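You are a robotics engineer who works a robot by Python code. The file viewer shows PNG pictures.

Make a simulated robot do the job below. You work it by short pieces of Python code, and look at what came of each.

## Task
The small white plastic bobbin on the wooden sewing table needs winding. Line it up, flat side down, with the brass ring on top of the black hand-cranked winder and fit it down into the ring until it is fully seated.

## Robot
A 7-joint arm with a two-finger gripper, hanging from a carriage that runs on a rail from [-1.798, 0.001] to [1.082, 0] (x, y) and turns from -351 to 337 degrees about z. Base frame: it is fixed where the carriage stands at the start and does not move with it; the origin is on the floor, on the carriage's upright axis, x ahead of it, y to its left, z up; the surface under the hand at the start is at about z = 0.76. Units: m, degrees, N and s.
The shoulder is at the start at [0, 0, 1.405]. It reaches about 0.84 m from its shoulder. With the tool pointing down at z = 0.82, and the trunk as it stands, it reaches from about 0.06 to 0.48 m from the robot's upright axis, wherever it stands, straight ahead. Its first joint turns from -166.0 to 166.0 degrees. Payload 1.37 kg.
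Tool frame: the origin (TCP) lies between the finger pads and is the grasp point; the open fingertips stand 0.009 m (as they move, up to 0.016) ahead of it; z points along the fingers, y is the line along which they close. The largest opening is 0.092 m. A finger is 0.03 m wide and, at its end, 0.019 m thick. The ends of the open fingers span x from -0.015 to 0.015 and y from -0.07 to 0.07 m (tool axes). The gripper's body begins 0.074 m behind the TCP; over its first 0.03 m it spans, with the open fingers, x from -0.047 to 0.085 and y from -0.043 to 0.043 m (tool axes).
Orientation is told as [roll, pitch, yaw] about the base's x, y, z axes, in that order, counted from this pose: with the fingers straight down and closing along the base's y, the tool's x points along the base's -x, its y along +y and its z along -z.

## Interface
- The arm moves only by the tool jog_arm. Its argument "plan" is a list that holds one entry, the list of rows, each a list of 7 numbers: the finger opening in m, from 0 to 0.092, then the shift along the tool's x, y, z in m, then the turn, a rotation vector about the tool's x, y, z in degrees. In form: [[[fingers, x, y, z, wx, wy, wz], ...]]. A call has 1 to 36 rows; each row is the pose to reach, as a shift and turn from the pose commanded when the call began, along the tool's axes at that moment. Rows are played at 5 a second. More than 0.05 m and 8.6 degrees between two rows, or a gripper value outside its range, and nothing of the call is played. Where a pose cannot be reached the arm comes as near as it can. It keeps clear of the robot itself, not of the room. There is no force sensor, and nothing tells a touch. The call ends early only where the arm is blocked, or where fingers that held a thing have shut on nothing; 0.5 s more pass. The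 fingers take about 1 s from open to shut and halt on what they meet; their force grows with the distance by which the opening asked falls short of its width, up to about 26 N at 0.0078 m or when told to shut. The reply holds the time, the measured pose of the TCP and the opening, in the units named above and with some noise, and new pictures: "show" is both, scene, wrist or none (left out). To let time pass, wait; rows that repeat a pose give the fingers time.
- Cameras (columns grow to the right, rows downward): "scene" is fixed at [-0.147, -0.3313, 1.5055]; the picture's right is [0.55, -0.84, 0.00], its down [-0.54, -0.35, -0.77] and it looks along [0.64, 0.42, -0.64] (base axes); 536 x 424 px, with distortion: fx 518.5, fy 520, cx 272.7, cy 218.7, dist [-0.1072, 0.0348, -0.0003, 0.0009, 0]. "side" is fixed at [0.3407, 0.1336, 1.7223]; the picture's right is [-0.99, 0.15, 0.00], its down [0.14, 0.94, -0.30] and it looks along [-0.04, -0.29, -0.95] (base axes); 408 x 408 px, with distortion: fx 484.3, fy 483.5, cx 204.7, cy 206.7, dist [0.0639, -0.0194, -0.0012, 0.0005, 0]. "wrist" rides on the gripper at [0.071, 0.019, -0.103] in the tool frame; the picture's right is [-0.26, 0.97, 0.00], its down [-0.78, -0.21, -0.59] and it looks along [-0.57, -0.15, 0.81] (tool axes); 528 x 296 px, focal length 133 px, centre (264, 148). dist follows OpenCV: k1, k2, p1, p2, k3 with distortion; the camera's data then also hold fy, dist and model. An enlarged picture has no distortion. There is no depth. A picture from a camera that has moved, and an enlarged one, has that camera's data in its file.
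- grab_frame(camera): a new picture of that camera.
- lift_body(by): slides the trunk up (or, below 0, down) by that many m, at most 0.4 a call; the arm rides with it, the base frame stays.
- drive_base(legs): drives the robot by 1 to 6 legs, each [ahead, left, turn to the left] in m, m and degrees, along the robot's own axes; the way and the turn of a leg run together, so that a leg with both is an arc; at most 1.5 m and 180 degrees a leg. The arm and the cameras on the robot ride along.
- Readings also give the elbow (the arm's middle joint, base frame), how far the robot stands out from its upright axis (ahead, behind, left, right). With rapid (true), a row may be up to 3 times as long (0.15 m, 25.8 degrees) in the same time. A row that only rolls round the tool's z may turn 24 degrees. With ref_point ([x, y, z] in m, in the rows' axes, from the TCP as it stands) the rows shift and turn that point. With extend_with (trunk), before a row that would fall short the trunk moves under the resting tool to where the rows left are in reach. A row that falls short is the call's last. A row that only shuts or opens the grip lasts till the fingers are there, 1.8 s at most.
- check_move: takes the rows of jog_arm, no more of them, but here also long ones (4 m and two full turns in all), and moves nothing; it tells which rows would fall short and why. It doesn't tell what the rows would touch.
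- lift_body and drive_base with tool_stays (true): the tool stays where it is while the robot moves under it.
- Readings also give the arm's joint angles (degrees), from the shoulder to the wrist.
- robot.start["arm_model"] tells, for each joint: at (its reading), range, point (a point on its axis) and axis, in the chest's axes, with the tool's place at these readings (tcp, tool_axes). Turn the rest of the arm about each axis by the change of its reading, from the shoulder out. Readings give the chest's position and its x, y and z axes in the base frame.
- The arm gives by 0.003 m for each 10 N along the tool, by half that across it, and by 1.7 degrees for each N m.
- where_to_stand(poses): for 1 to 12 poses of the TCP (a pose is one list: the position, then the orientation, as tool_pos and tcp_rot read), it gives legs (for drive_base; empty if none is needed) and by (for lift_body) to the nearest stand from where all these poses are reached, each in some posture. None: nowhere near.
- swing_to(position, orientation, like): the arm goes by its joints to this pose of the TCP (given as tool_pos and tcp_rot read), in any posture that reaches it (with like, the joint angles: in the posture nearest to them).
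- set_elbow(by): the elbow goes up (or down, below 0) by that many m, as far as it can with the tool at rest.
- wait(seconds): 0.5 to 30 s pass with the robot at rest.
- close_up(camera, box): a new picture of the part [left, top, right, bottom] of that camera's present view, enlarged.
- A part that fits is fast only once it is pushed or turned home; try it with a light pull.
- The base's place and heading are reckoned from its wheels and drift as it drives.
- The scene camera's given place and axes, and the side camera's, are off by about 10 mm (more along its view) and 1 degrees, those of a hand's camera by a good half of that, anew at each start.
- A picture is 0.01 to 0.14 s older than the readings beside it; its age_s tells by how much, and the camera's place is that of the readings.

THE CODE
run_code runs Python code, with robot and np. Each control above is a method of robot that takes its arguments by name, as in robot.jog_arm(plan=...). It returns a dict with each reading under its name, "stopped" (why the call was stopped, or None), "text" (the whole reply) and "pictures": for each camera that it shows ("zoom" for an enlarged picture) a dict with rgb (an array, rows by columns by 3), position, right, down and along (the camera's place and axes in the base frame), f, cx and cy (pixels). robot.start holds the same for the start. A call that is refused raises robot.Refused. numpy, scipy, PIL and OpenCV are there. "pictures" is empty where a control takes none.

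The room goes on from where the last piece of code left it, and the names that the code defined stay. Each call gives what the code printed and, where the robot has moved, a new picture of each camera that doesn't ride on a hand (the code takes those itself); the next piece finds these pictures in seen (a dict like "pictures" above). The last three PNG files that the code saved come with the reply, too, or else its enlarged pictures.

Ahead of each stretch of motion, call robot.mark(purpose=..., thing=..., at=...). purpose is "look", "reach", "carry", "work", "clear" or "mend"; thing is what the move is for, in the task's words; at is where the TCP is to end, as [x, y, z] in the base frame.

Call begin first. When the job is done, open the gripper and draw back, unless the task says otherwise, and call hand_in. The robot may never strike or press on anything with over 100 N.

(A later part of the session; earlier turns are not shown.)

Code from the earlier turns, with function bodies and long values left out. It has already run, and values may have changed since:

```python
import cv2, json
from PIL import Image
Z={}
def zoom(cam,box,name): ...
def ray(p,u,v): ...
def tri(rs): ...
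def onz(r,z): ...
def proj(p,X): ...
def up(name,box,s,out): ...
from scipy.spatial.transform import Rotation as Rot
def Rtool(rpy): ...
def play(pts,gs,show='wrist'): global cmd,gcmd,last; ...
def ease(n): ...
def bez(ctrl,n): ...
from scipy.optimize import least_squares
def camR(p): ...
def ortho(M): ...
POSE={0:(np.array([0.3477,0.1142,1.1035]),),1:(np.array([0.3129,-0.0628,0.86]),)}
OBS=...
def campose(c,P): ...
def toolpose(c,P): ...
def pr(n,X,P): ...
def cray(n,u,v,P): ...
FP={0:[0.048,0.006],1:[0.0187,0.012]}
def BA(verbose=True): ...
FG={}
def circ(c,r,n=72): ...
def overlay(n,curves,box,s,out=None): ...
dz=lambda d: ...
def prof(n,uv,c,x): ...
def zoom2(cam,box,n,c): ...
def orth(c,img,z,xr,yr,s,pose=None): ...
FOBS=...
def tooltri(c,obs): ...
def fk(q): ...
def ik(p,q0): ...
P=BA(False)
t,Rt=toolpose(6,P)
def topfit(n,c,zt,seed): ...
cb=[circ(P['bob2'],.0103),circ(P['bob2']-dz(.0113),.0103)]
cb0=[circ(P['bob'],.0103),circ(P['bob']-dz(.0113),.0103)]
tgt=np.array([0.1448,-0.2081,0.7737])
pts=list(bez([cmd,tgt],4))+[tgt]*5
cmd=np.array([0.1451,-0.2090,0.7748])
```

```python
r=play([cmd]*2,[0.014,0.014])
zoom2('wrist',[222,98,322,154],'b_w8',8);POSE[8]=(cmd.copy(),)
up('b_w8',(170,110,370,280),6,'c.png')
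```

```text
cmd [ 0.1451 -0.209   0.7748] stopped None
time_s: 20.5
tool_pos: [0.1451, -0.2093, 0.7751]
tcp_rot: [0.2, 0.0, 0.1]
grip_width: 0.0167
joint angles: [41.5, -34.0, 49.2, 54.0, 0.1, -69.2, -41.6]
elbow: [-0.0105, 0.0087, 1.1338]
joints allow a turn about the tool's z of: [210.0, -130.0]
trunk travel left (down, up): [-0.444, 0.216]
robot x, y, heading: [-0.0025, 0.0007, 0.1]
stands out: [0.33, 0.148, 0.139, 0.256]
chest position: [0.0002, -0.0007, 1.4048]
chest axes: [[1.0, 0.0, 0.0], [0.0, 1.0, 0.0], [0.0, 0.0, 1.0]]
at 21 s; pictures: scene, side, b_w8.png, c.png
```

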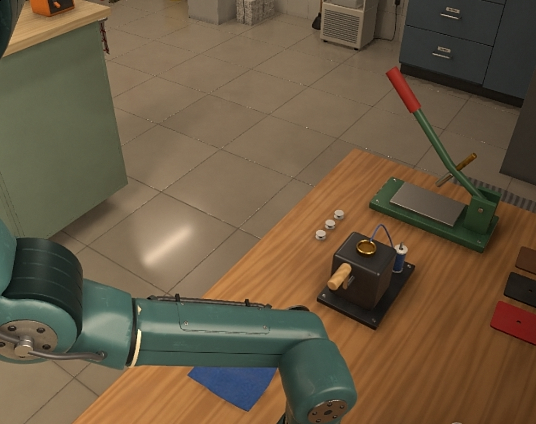

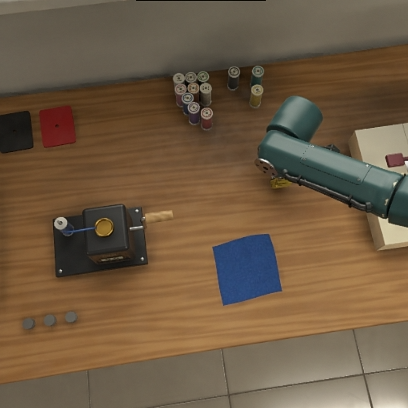

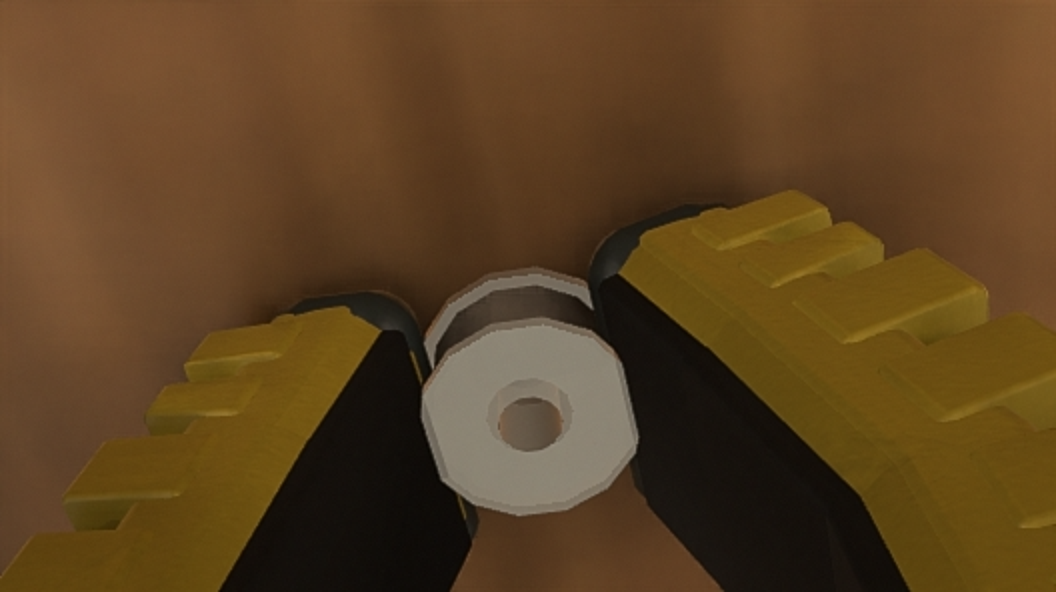

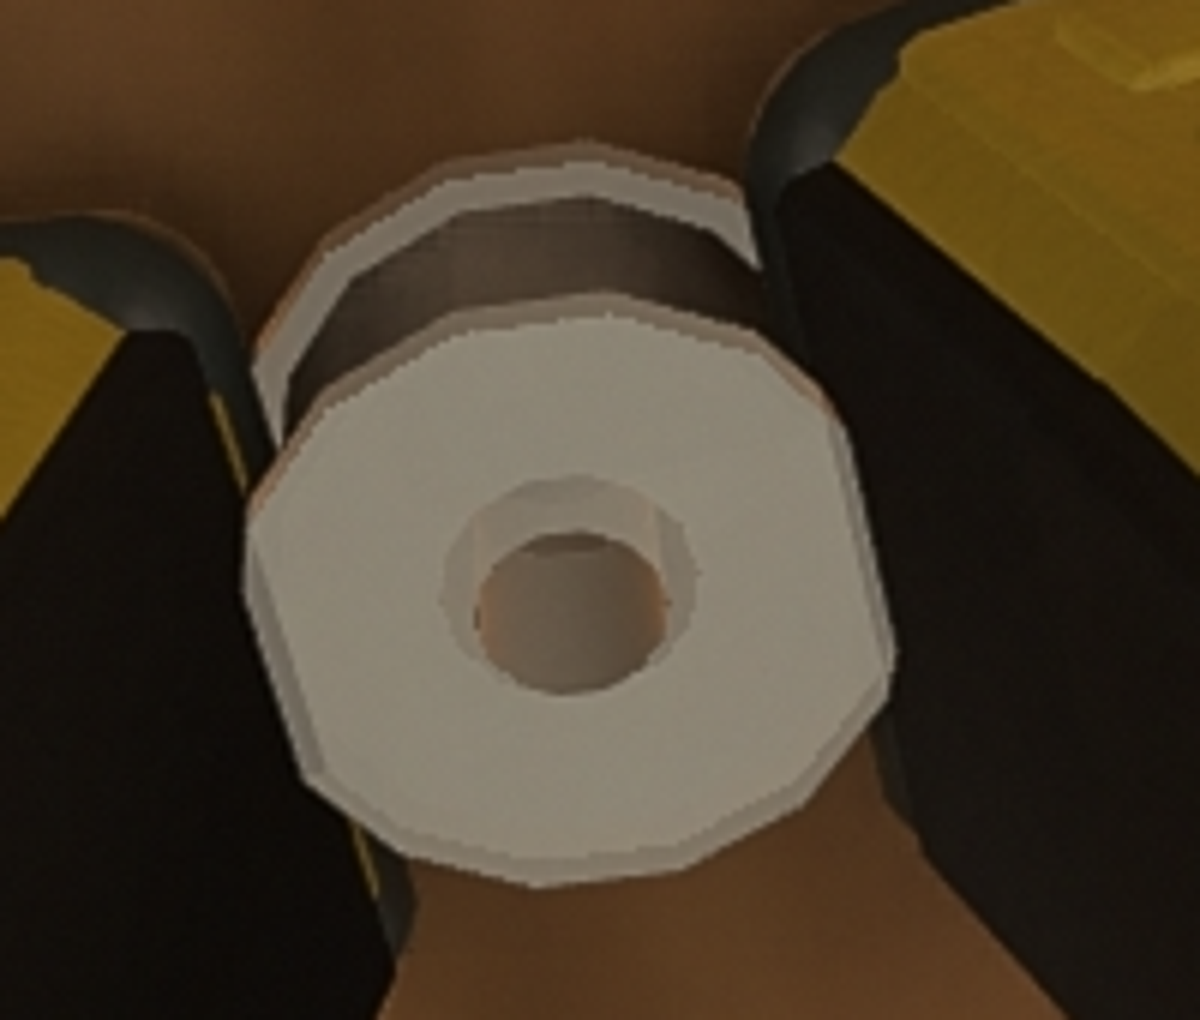

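```python
robot.mark(purpose='carry',thing='white plastic bobbin',at=[0.4917,-0.1151,0.896])
tgt=cmd+[0,0,0.015]
r=play(bez([cmd,tgt],5),[0.014]*5)
zoom2('wrist',[222,98,322,154],'b_w9',9);POSE[9]=(cmd.copy(),)
up('b_w9',(170,110,370,280),6,'c.png')
```

```text
cmd [ 0.1451 -0.209   0.7898] stopped None
time_s: 21.8
tool_pos: [0.1447, -0.2096, 0.7894]
tcp_rot: [0.2, 0.0, 0.1]
grip_width: 0.0161
joint angles: [41.6, -36.4, 51.4, 56.7, 0.1, -71.7, -41.6]
elbow: [-0.0142, 0.0115, 1.1365]
joints allow a turn about the tool's z of: [210.0, -130.0]
trunk travel left (down, up): [-0.444, 0.216]
robot x, y, heading: [-0.0025, 0.0007, 0.1]
stands out: [0.33, 0.153, 0.143, 0.256]
chest position: [0.0002, -0.0007, 1.4048]
chest axes: [[1.0, 0.0, 0.0], [0.0, 1.0, 0.0], [0.0, 0.0, 1.0]]
at 22 s; pictures: scene, side, b_w9.png, c.png
```

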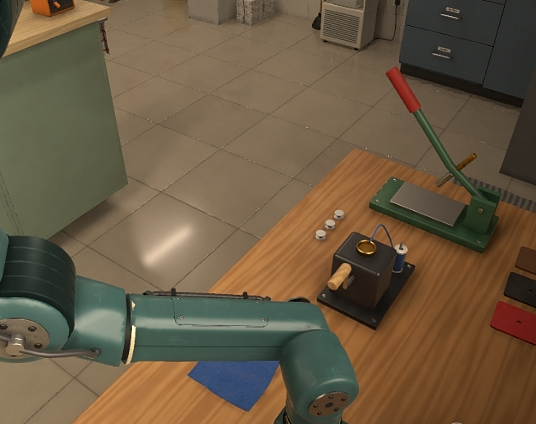

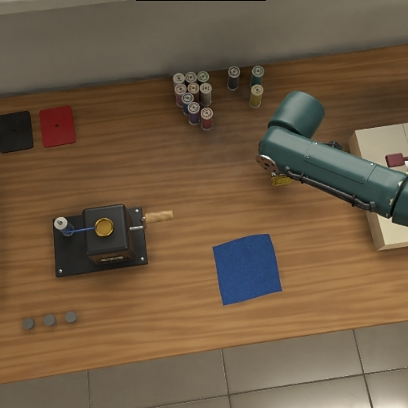

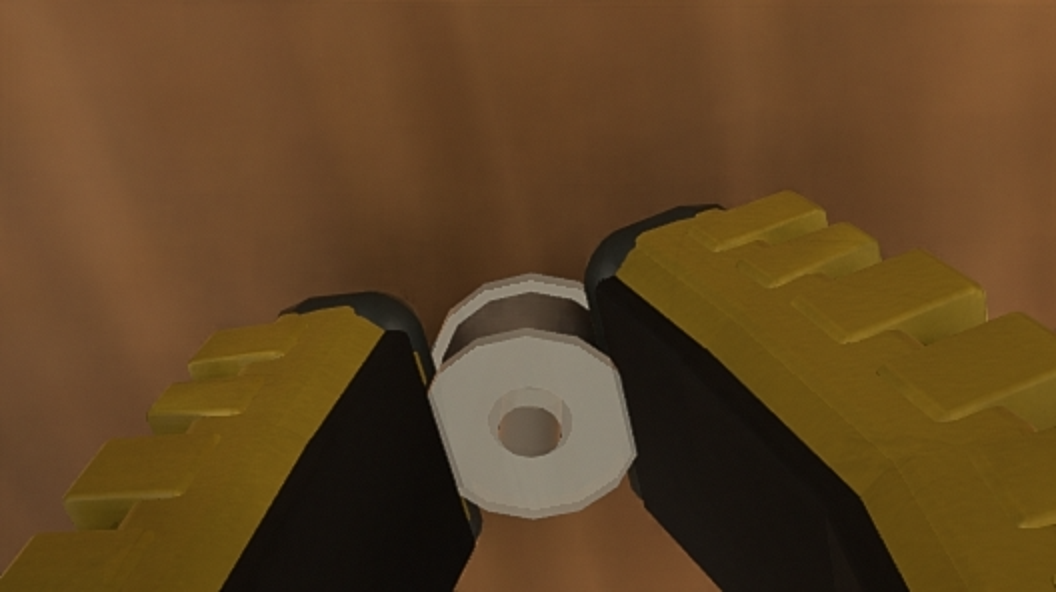

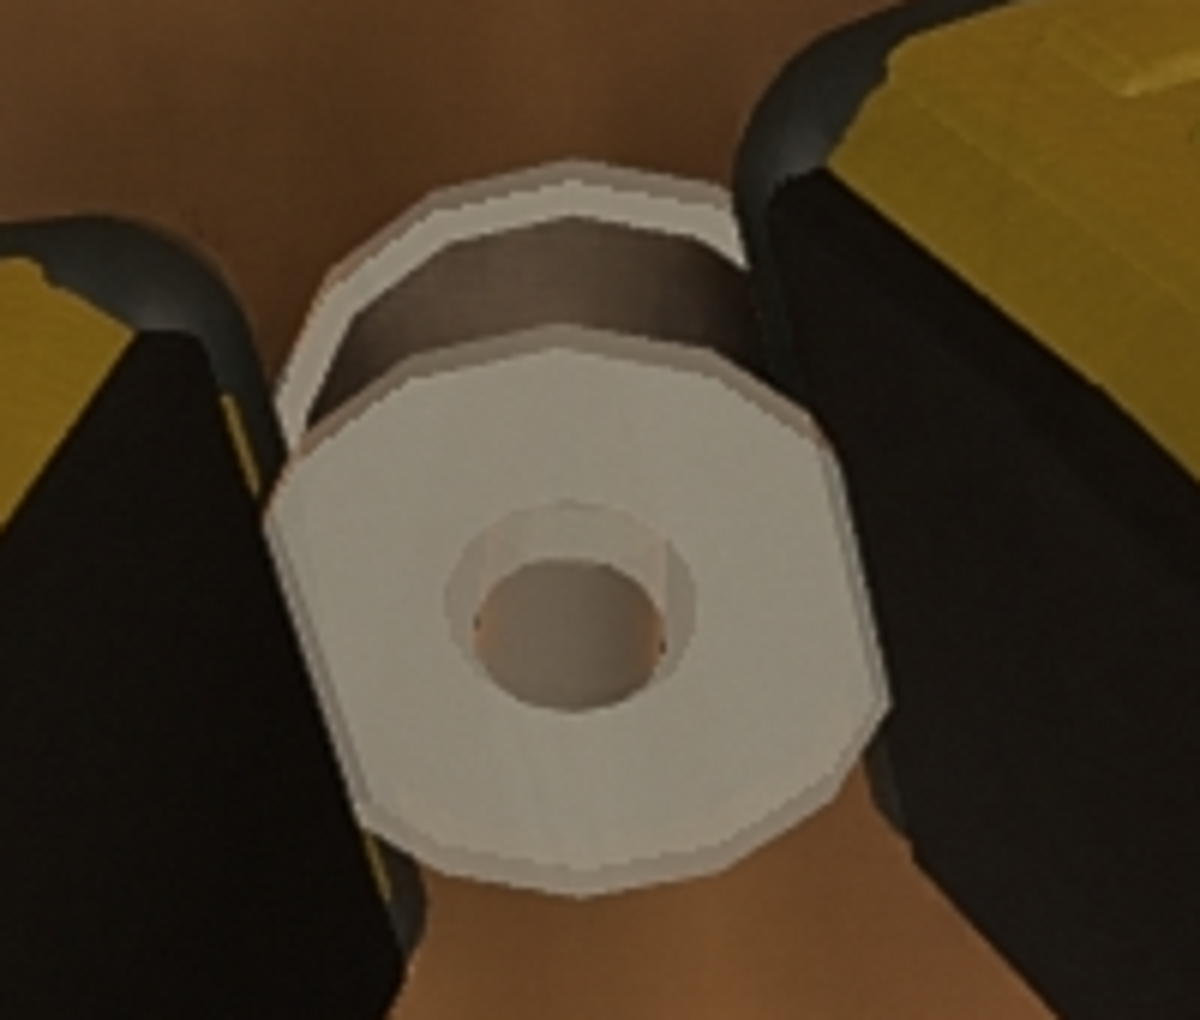

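```python
tgt=np.array([0.29,-0.205,0.792])
r=play(bez([cmd,tgt],9),[0.0172]*9)
zoom2('wrist',[222,98,322,154],'b_w10',10);POSE[10]=(cmd.copy(),)
up('b_w10',(170,110,370,280),6,'c.png')
u,v=proj(robot.start['pictures']['scene'],[0.283,-0.2,0.80]);print(u,v)
zoom2('scene',[int(u-37),int(min(v-30,365)),int(u+38),int(min(v-30,365))+59],'g_scene10','scene')
```

```text
cmd [ 0.29  -0.205  0.792] stopped None
time_s: 24.1
tool_pos: [0.2897, -0.2035, 0.7928]
tcp_rot: [0.2, 0.1, 0.1]
grip_width: 0.0161
joint angles: [25.5, -10.6, 42.6, 40.1, 0.1, -72.2, -25.6]
elbow: [0.0724, -0.0348, 1.1384]
joints allow a turn about the tool's z of: [190.0, -140.0]
trunk travel left (down, up): [-0.444, 0.216]
robot x, y, heading: [-0.0025, 0.0007, 0.1]
stands out: [0.362, 0.108, 0.094, 0.249]
chest position: [0.0001, -0.0007, 1.4048]
chest axes: [[1.0, 0.0, -0.0001], [0.0, 1.0, 0.0001], [0.0001, -0.0001, 1.0]]
355.26830098797757 392.05205808079165
at 24 s; pictures: scene, side, b_w10.png, c.png, g_scene10.png
```

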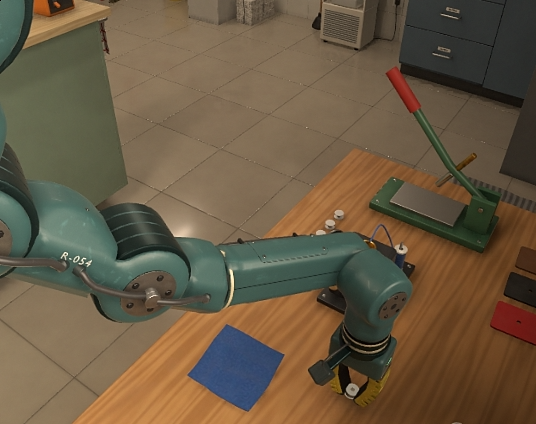

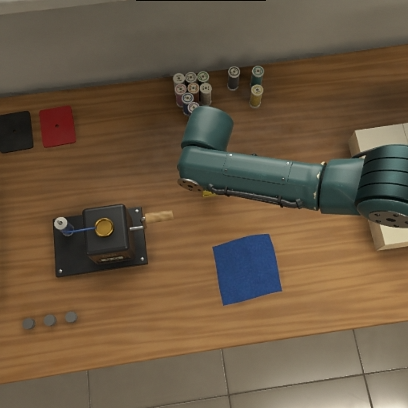

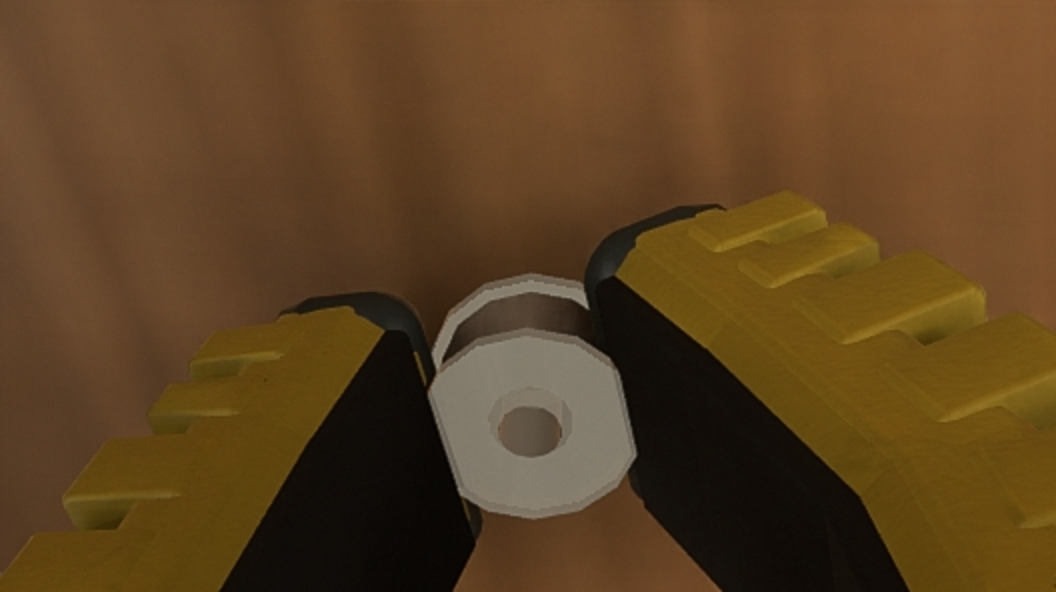

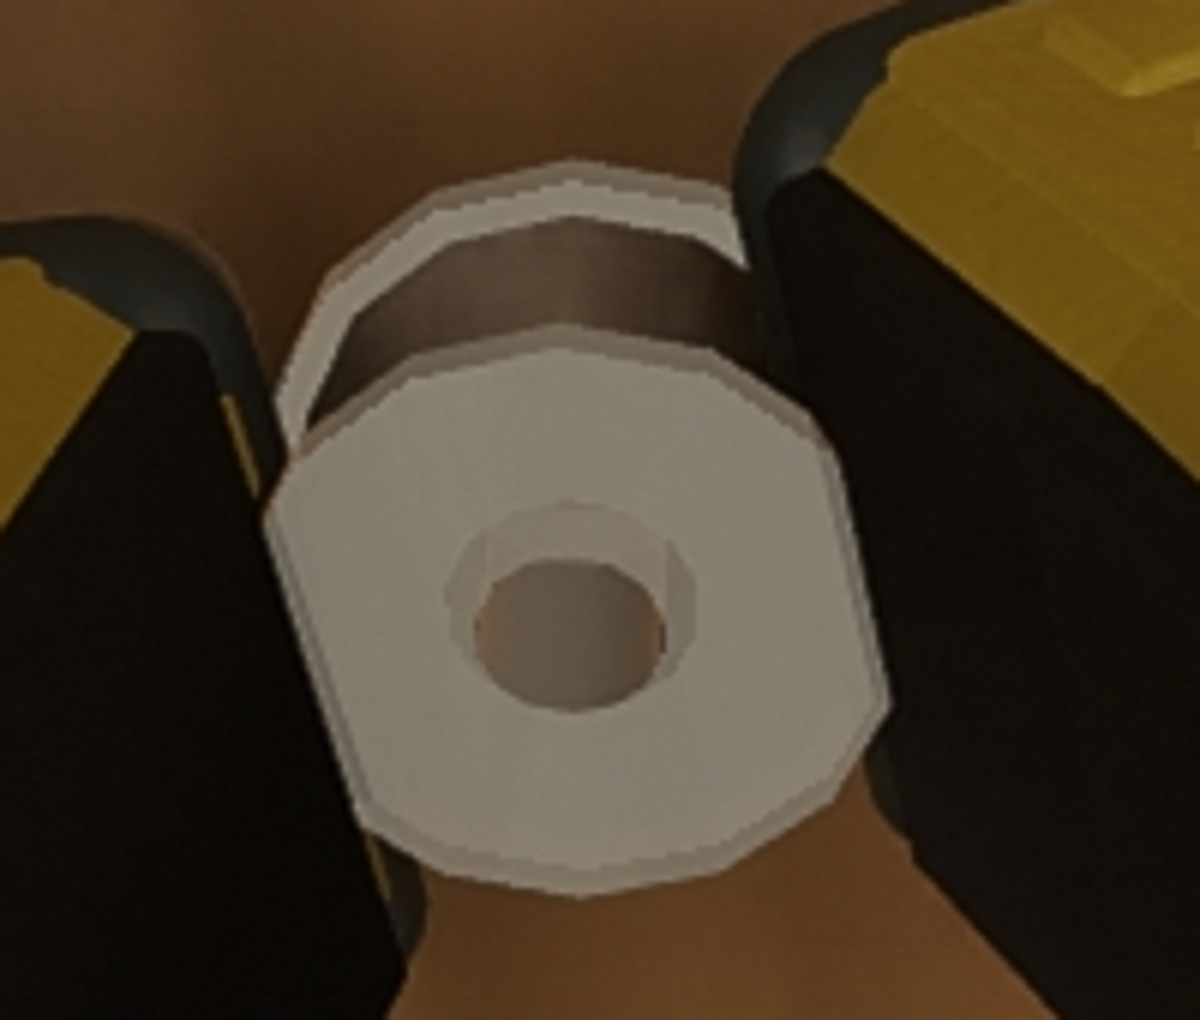

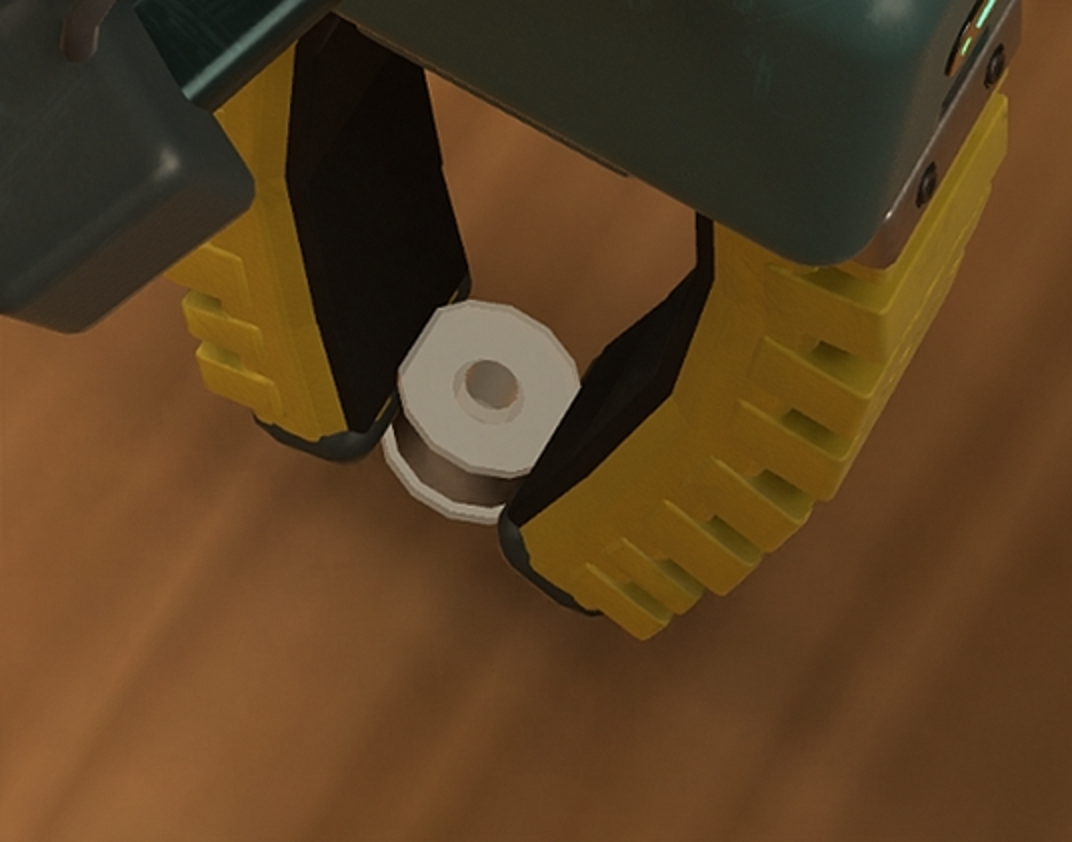

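```python
tgt=np.array([0.4917,-0.1151,0.910])
pts=bez([cmd,[0.325,-0.205,0.90],[0.42,-0.205,0.955],[0.4917,-0.1151,0.96],tgt],17)
print(pts.round(3))
r=play(pts,[0.0172]*len(pts))
zoom2('wrist',[222,98,322,154],'b_w11',11);POSE[11]=(cmd.copy(),)
zoom2('scene',[330,208,405,267],'g_scene11','scene')
```

```text
[[ 0.291 -0.205  0.795]
 [ 0.294 -0.205  0.803]
 [ 0.299 -0.205  0.816]
 [ 0.307 -0.205  0.832]
 [ 0.318 -0.204  0.85 ]
 [ 0.333 -0.202  0.869]
 [ 0.35  -0.199  0.888]
 [ 0.37  -0.193  0.905]
 [ 0.392 -0.185  0.92 ]
 [ 0.414 -0.175  0.931]
 [ 0.436 -0.162  0.938]
 [ 0.456 -0.149  0.941]
 [ 0.472 -0.135  0.939]
 [ 0.484 -0.124  0.932]
 [ 0.49  -0.117  0.922]
 [ 0.492 -0.115  0.913]
 [ 0.492 -0.115  0.91 ]]
cmd [ 0.4917 -0.1151  0.91  ] stopped None
time_s: 27.7
tool_pos: [0.4908, -0.1151, 0.9115]
tcp_rot: [0.2, 0.1, 0.1]
grip_width: 0.0161
joint angles: [6.3, 25.7, 31.9, 23.9, 0.1, -81.7, -6.4]
elbow: [0.2185, -0.0259, 1.2095]
joints allow a turn about the tool's z of: [170.0, -160.0]
trunk travel left (down, up): [-0.444, 0.216]
robot x, y, heading: [-0.0025, 0.0007, 0.1]
stands out: [0.538, 0.094, 0.094, 0.157]
chest position: [0.0001, -0.0007, 1.4048]
chest axes: [[1.0, 0.0, -0.0002], [0.0, 1.0, 0.0], [0.0002, 0.0, 1.0]]
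at 28 s; pictures: scene, side, b_w11.png, g_scene11.png
```

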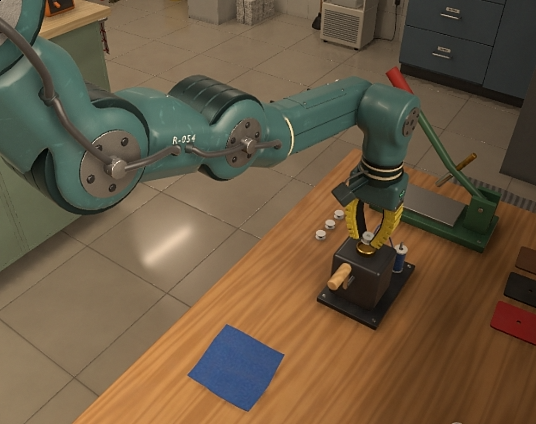

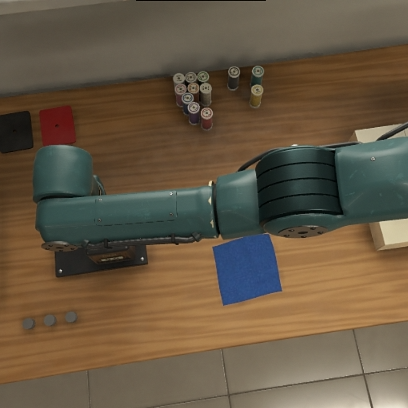

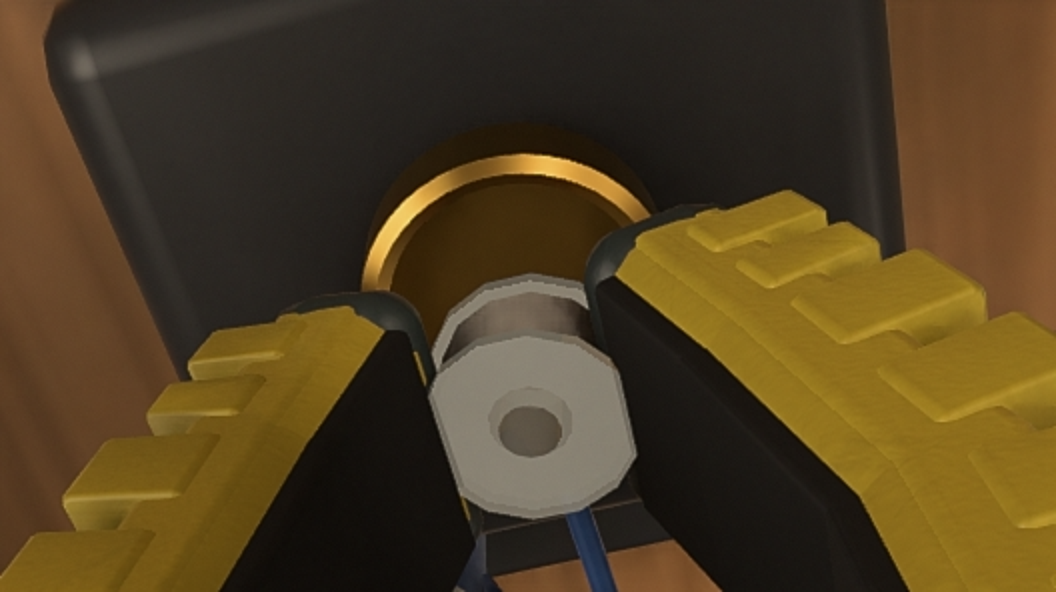

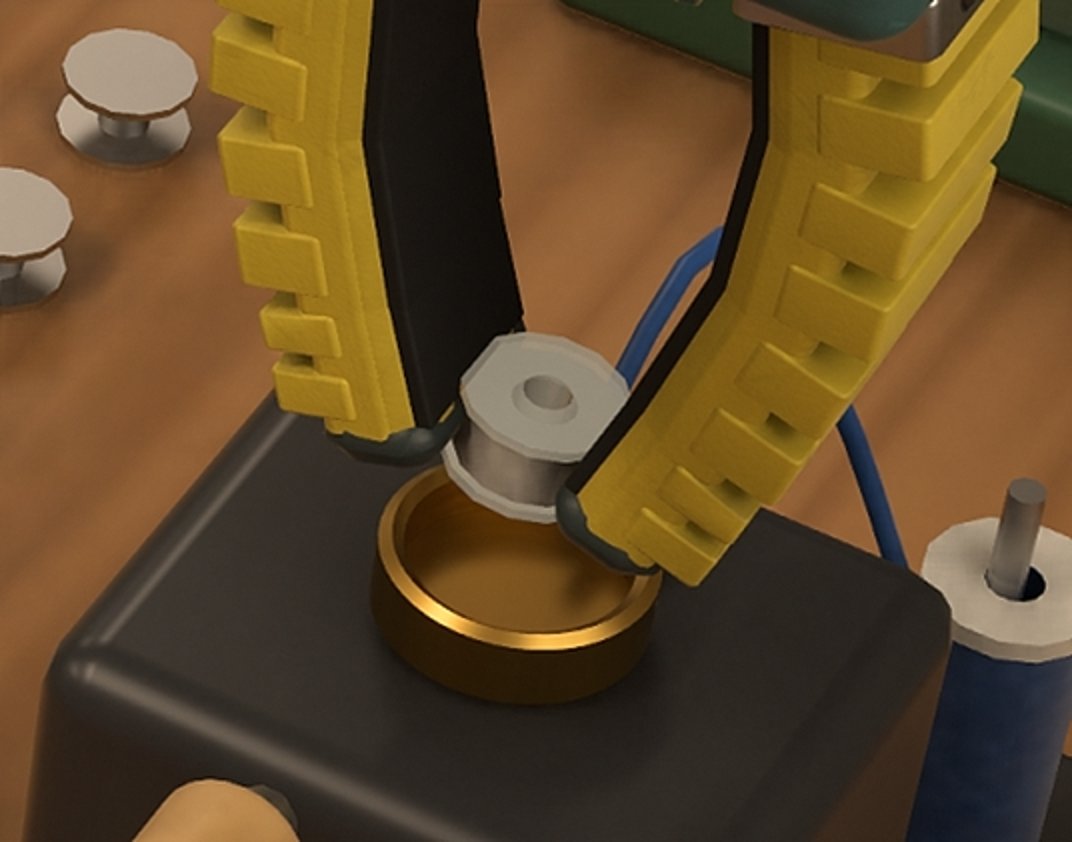

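```python
POSE[11]=(np.array([0.4912,-0.1151,0.9108]),);FG[11]=3
FOBS+=[(11,1,1,'g_scene11',216.5,214.5),(11,1,-1,'g_scene11',282,241.5)]
P=BA(False);t,Rt=toolpose(11,P);print('tool',t)
# ring: ridge circle (r1,z) and outer shoulder circle (r2,z-h)
E={'ridge':[('b_w11',520,174),('b_w11',450,190),('b_w11',400,232),('b_w11',378,288),('b_w11',590,188),('b_w11',630,218),
  ('b_w4',520,170),('b_w4',404,275),('b_w4',430,208),('b_w4',600,204),
  ('g_scene11',530,633),('g_scene11',393,540),('g_scene11',651,565),('g_scene11',440,607),('g_scene4',505,458)],
 'outer':[('b_w11',520,153),('b_w11',362,288),('b_w11',400,205),('b_w11',650,214),('b_w4',520,153),('b_w4',391,275),('g_scene11',530,650),('g_scene11',377,548),('g_scene4',663,575),('g_scene11',430,622)]}
def rres(x):
    r=[]
    for k,ob in E.items():
        z=x[2]-(x[5] if k=='outer' else 0);R=x[4] if k=='outer' else x[3]
        for n,u,v in ob: r.append((np.linalg.norm(onz(cray(n,u/2,v/2,P),z)[:2]-x[:2])-R)*1000)
    return r
f=least_squares(rres,[.4917,-.1151,.8794,.0155,.017,.0015],x_scale=.001);RING=f.x;print(RING.round(4),np.round(f.fun,2))
print('ring in tool',Rt.T@(RING[:3]-t))
print('bobbin top',tooltri(11,[('b_w11',530.5,431,1),('g_scene11',548,392,1)]))
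def bobc(top,tx,ty):
    R=Rot.from_euler('xy',[tx,ty],degrees=True).as_matrix()
    return [top+circ([0,0,-h],.0102)@R.T for h in (0,.0113)]
top=t+Rt@(tooltri(11,[('b_w11',530.5,431,1),('g_scene11',548,392,1)])[0]/1000)
cb=bobc(top,0,5)+[circ(RING[:3],RING[3])]
Image.fromarray(np.hstack([overlay('b_w11',cb,(170,70,350,270),4),overlay('g_scene11',cb,(175,150,355,350),4)])).save('a.png')
```

```text
tool [ 0.49112071 -0.114893    0.91078746]
[ 0.4919 -0.1152  0.8788  0.0154  0.0171  0.0013] [-0.24 -0.02  0.06 -0.01 -0.13 -0.15  0.14 -0.09  0.16 -0.14 -0.15  0.1
  0.06  0.35  0.07 -0.23  0.02 -0.13 -0.22  0.2   0.07 -0.29  0.19  0.
  0.38]
ring in tool [-0.00077647 -0.00033501  0.03196166]
bobbin top (array([-0.5, -0.1,  7. ]), array([0.07, 0.07]))
at 28 s; pictures: a.png
```

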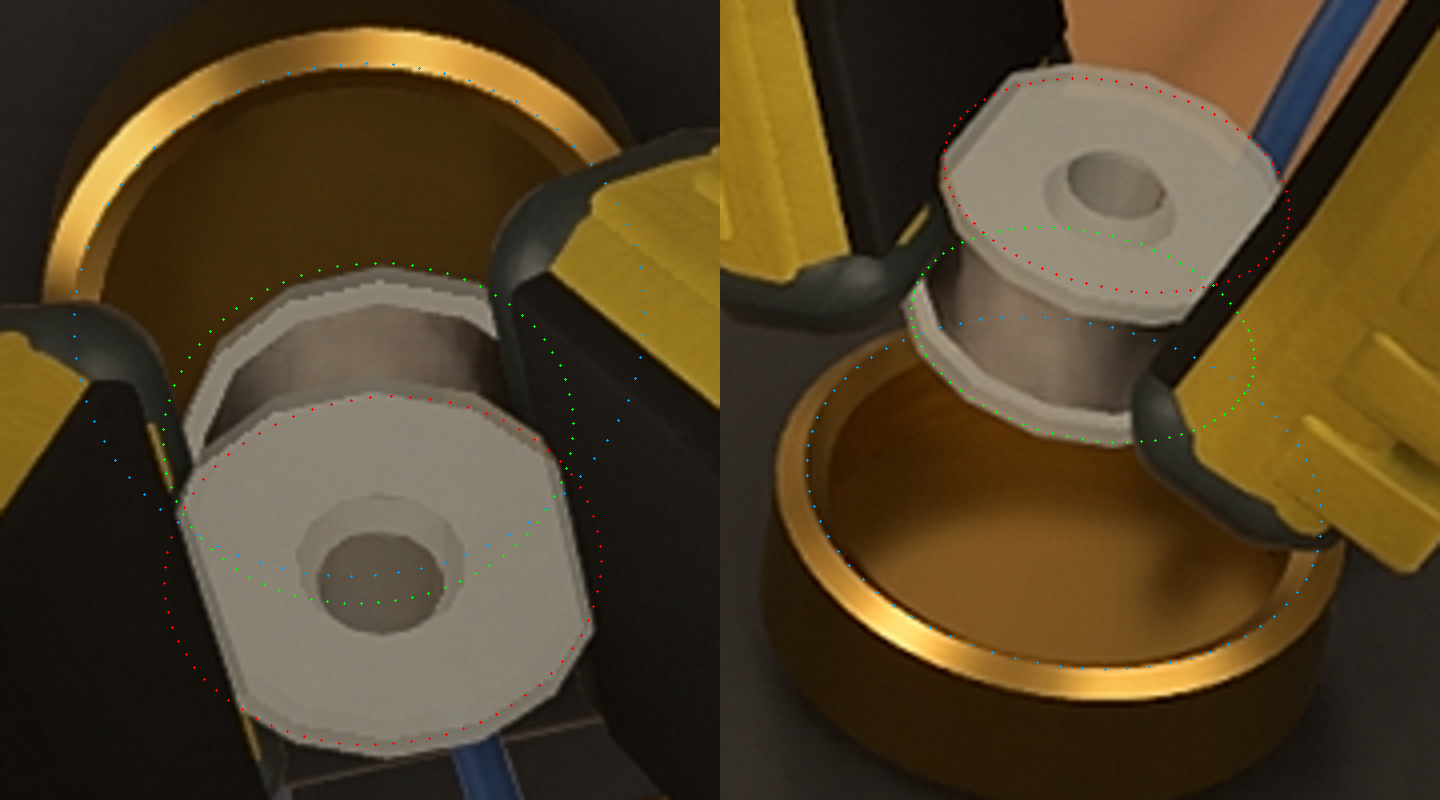

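```python
tgt=np.array([0.4920,-0.1153,0.8950])
robot.mark(purpose='carry',thing='white plastic bobbin',at=tgt.tolist())
r=play(bez([cmd,tgt],6),[0.0172]*6)
zoom2('wrist',[222,98,322,154],'b_w12',12);POSE[12]=(cmd.copy(),)
zoom2('scene',[330,215,405,274],'g_scene12','scene')
```

```text
cmd [ 0.492  -0.1153  0.895 ] stopped None
time_s: 29.3
tool_pos: [0.4916, -0.1143, 0.8957]
tcp_rot: [0.2, 0.0, 0.1]
grip_width: 0.0161
joint angles: [6.3, 28.2, 28.2, 22.2, 0.1, -78.6, -6.4]
elbow: [0.2208, -0.0244, 1.2149]
joints allow a turn about the tool's z of: [170.0, -160.0]
trunk travel left (down, up): [-0.444, 0.216]
robot x, y, heading: [-0.0025, 0.0007, 0.1]
stands out: [0.539, 0.094, 0.094, 0.157]
chest position: [0.0002, -0.0007, 1.4047]
chest axes: [[1.0, 0.0, 0.0], [0.0, 1.0, 0.0], [0.0, 0.0, 1.0]]
at 29 s; pictures: scene, side, b_w12.png, g_scene12.png
```

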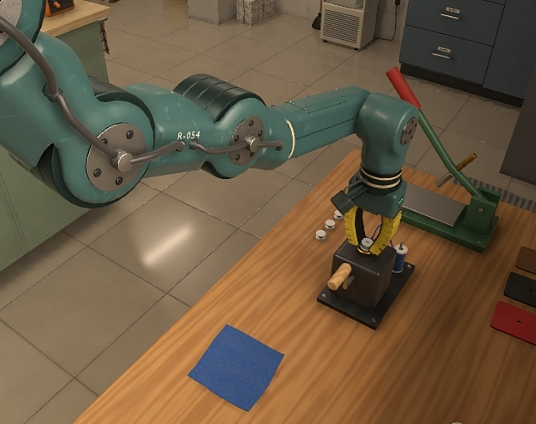

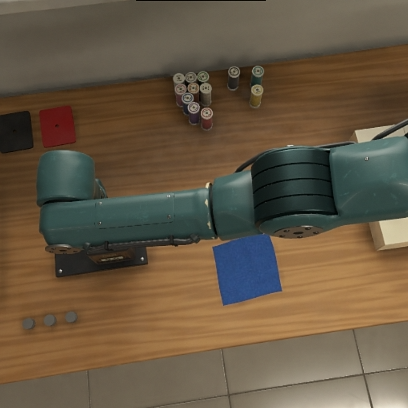

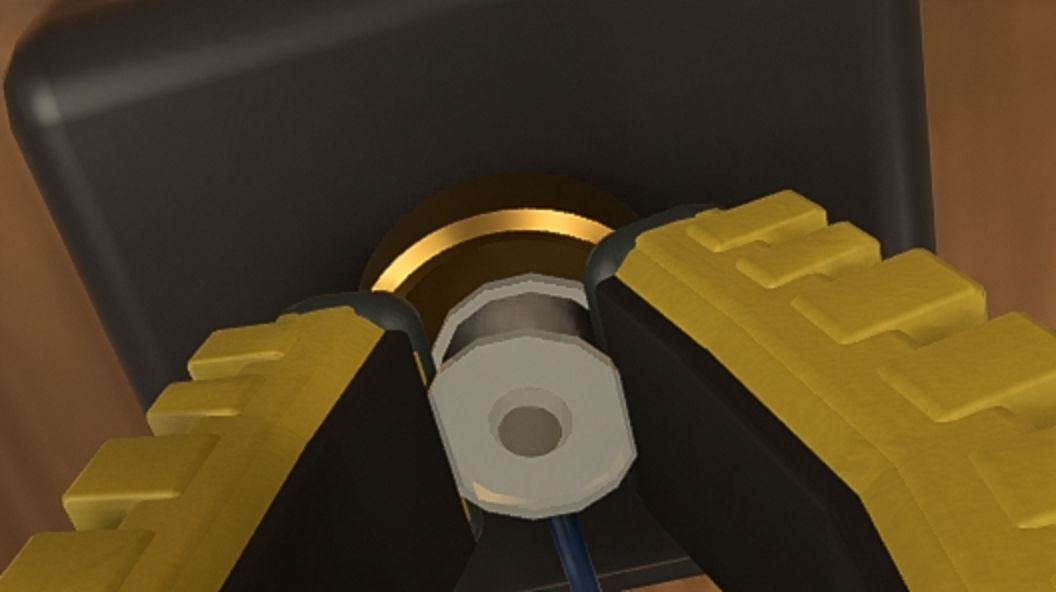

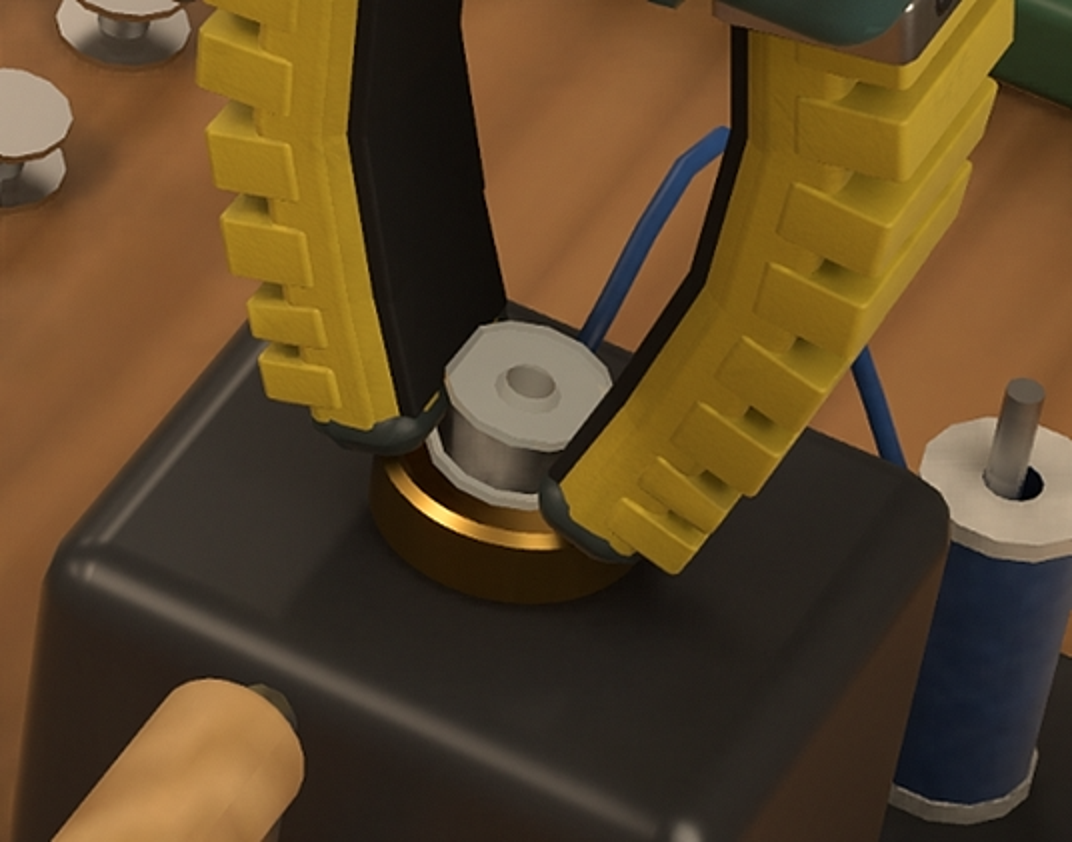

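```python
POSE[12]=(np.array([0.4917,-0.1148,0.8954]),);FG[12]=3
FOBS+=[(12,1,1,'g_scene12',208,208.5),(12,1,-1,'g_scene12',273.5,237.5)]
P=BA(False);t,Rt=toolpose(12,P);print(t,'ring in tool',Rt.T@(RING[:3]-t))
top=t+Rt@np.array([-.0005,-.0001,.007])
cb=bobc(top,0,3)+[circ(RING[:3],RING[3]),circ(RING[:3]-dz(RING[5]),RING[4])]
Image.fromarray(np.hstack([overlay('b_w12',cb,(170,70,350,270),4),overlay('g_scene12',cb,(175,130,355,330),4)])).save('a.png')
```

```text
[ 0.49175413 -0.11465917  0.8955072 ] ring in tool [-0.00014305 -0.00056976  0.01668137]
at 29 s; pictures: a.png
```

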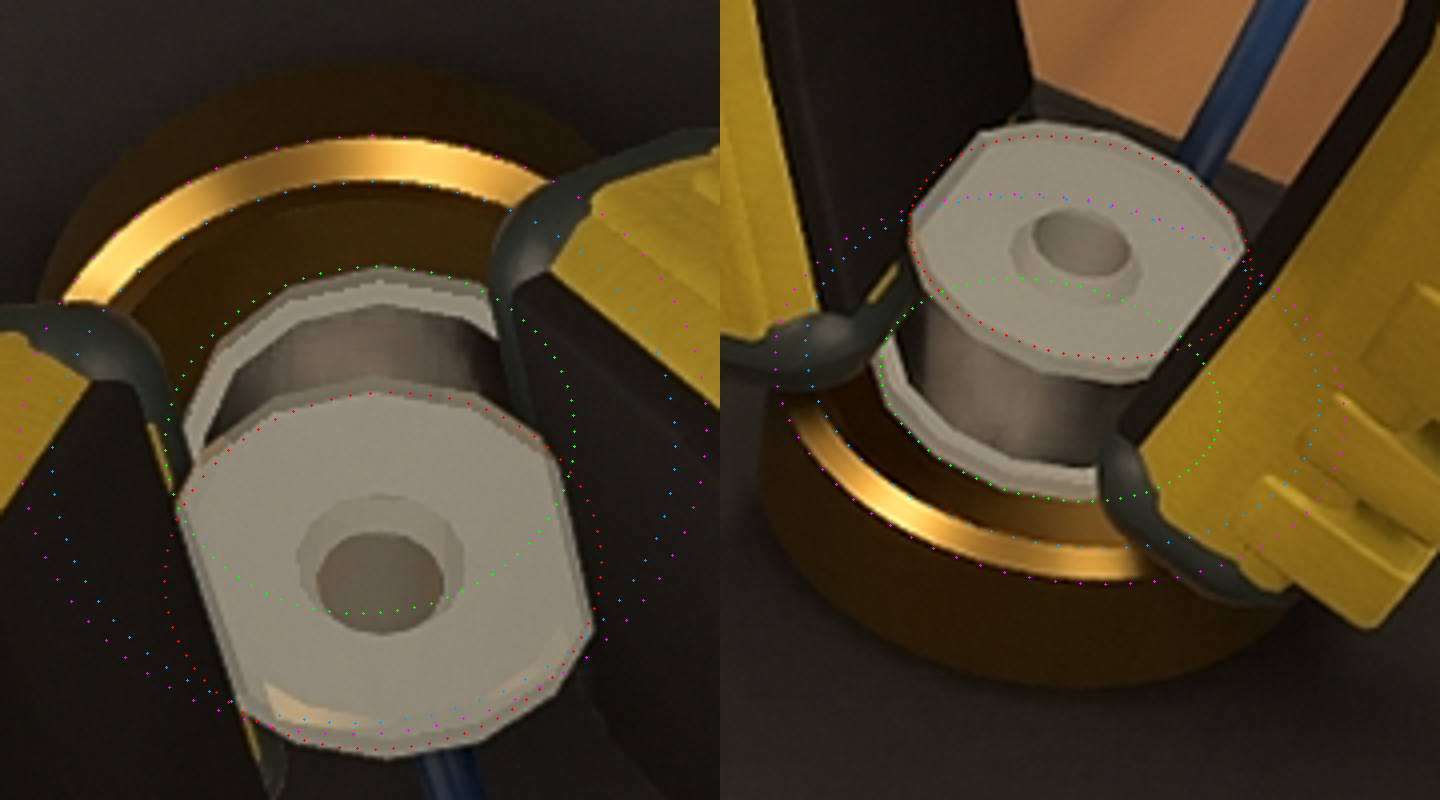

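```python
robot.mark(purpose='carry',thing='white plastic bobbin',at=cmd.tolist())
r=play([cmd]*3,[0.0205,0.024,0.024])
zoom2('wrist',[222,98,322,154],'b_w13',13);POSE[13]=(np.array([0.4917,-0.1148,0.8954]),)
zoom2('scene',[330,215,405,274],'g_scene13','scene')
```

```text
cmd [ 0.492  -0.1153  0.895 ] stopped None
time_s: 30.7
tool_pos: [0.4919, -0.1143, 0.8962]
tcp_rot: [0.2, 0.0, 0.1]
grip_width: 0.0261
joint angles: [6.3, 28.2, 28.2, 22.2, 0.1, -78.6, -6.4]
elbow: [0.2208, -0.0244, 1.2149]
joints allow a turn about the tool's z of: [170.0, -160.0]
trunk travel left (down, up): [-0.444, 0.216]
robot x, y, heading: [-0.0025, 0.0007, 0.1]
stands out: [0.539, 0.094, 0.094, 0.158]
chest position: [0.0002, -0.0007, 1.4048]
chest axes: [[1.0, 0.0, 0.0], [0.0, 1.0, 0.0], [0.0, 0.0, 1.0]]
at 31 s; pictures: scene, side, b_w13.png, g_scene13.png
```

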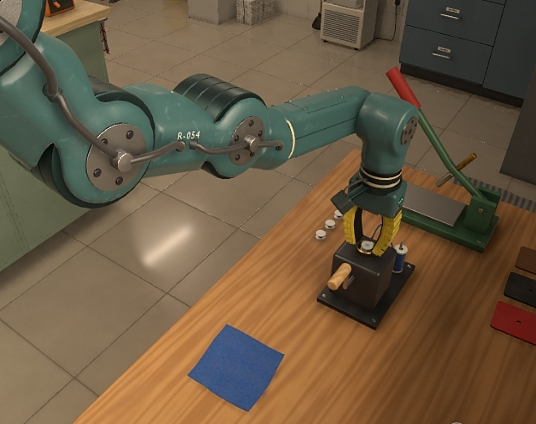

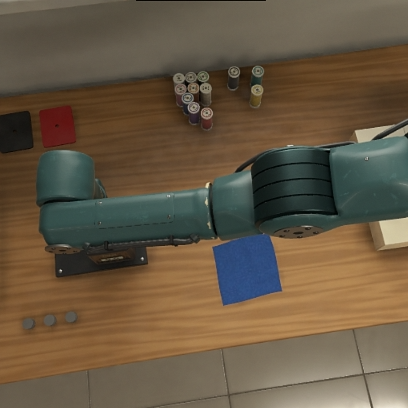

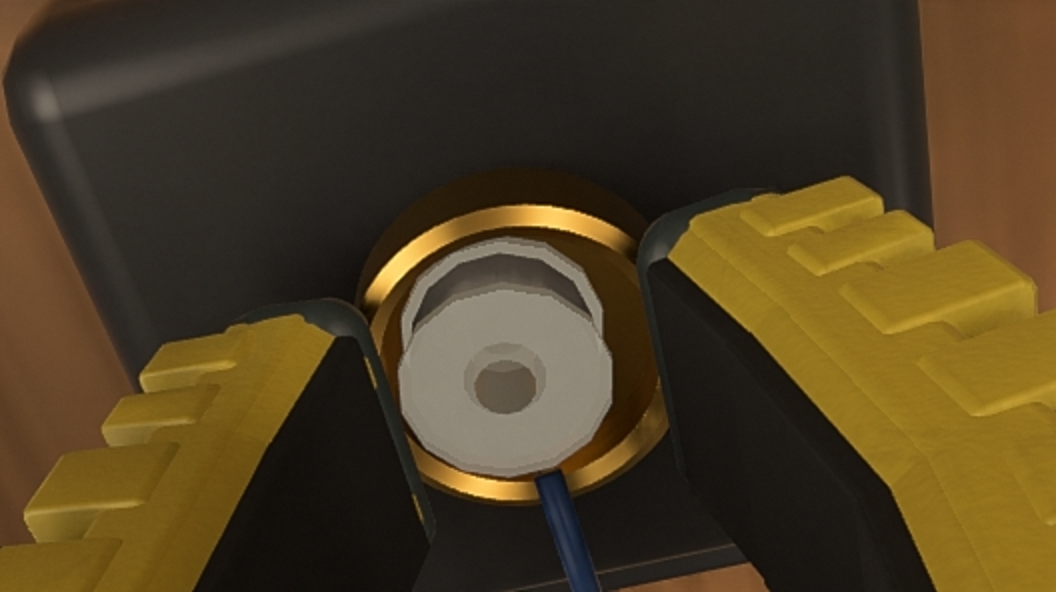

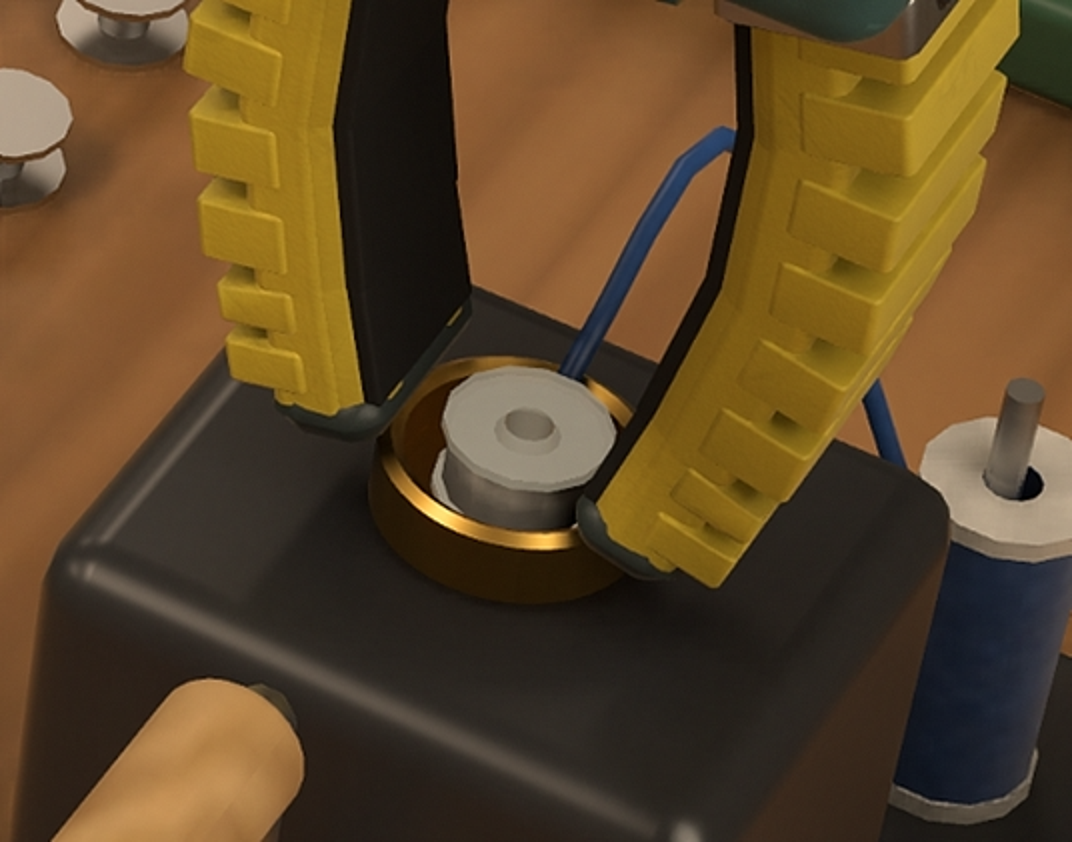

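```python
POSE[13]=(np.array([0.4919,-0.1148,0.8959]),);FP[13]=[0.0135,0.009]
FOBS+=[(13,1,1,'g_scene13',191,202),(13,-1,1,'g_scene13',234.5,148),(13,1,-1,'g_scene13',291.5,245.5),(13,1,-1,'b_w13',177,170.5),(13,-1,-1,'b_w13',215,273),(13,1,1,'b_w13',324.5,133),(13,-1,1,'b_w13',343.5,240)]
P=BA(False);t,Rt=toolpose(13,P);print(t,'ring in tool',Rt.T@(RING[:3]-t))
top,e=tri([cray('b_w13',252.7,193.2,P),cray('g_scene13',264.8,212,P)]);print('top',top,e,'rel ring mm',(top-RING[:3])*1000)
for z in (.012,.013,.014): print(z,topfit('b_w13',13,z,(253,222)))
# floor depth from the empty ring
for n,u,v in (('g_scene4',495,509),('g_scene4',560,517),('b_w4',520,195)):
    print(n,[(d,round(np.linalg.norm(onz(cray(n,u/2,v/2,P),RING[2]-d/1000)[:2]-RING[:2])*1000,1)) for d in (6,7,7.5,8,9)])
cb=bobc(top,0,0)+[circ(RING[:3],RING[3]),circ(RING[:3]-dz(.0075),.0139)]
Image.fromarray(np.hstack([overlay('b_w13',cb,(170,70,350,270),4),overlay('g_scene13',cb,(175,130,355,330),4),overlay('g_scene4',cb[2:],(175,180,355,380),4)])).save('a.png')
```

```text
[ 0.49195245 -0.1146856   0.89598224] ring in tool [ 5.36136516e-05 -5.41533347e-04  1.71564757e-02]
top [ 0.48999688 -0.11649649  0.88436329] [np.float64(1.2574173027159019e-05), np.float64(1.2574173027063089e-05)] rel ring mm [-1.89990663 -1.26824388  5.53748655]
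0.012 (array([ 1.734, -1.826, 10.159]), np.float64(0.079))
0.013 (array([ 1.147, -1.94 , 10.247]), np.float64(0.08))
0.014 (array([ 0.56 , -2.053, 10.334]), np.float64(0.081))
g_scene4 [(6, np.float64(12.6)), (7, np.float64(13.6)), (7.5, np.float64(14.2)), (8, np.float64(14.7)), (9, np.float64(15.8))]
g_scene4 [(6, np.float64(13.4)), (7, np.float64(14.5)), (7.5, np.float64(15.0)), (8, np.float64(15.5)), (9, np.float64(16.6))]
b_w4 [(6, np.float64(9.7)), (7, np.float64(9.2)), (7.5, np.float64(9.0)), (8, np.float64(8.8)), (9, np.float64(8.4))]
at 31 s; pictures: none, as the robot has not moved
```

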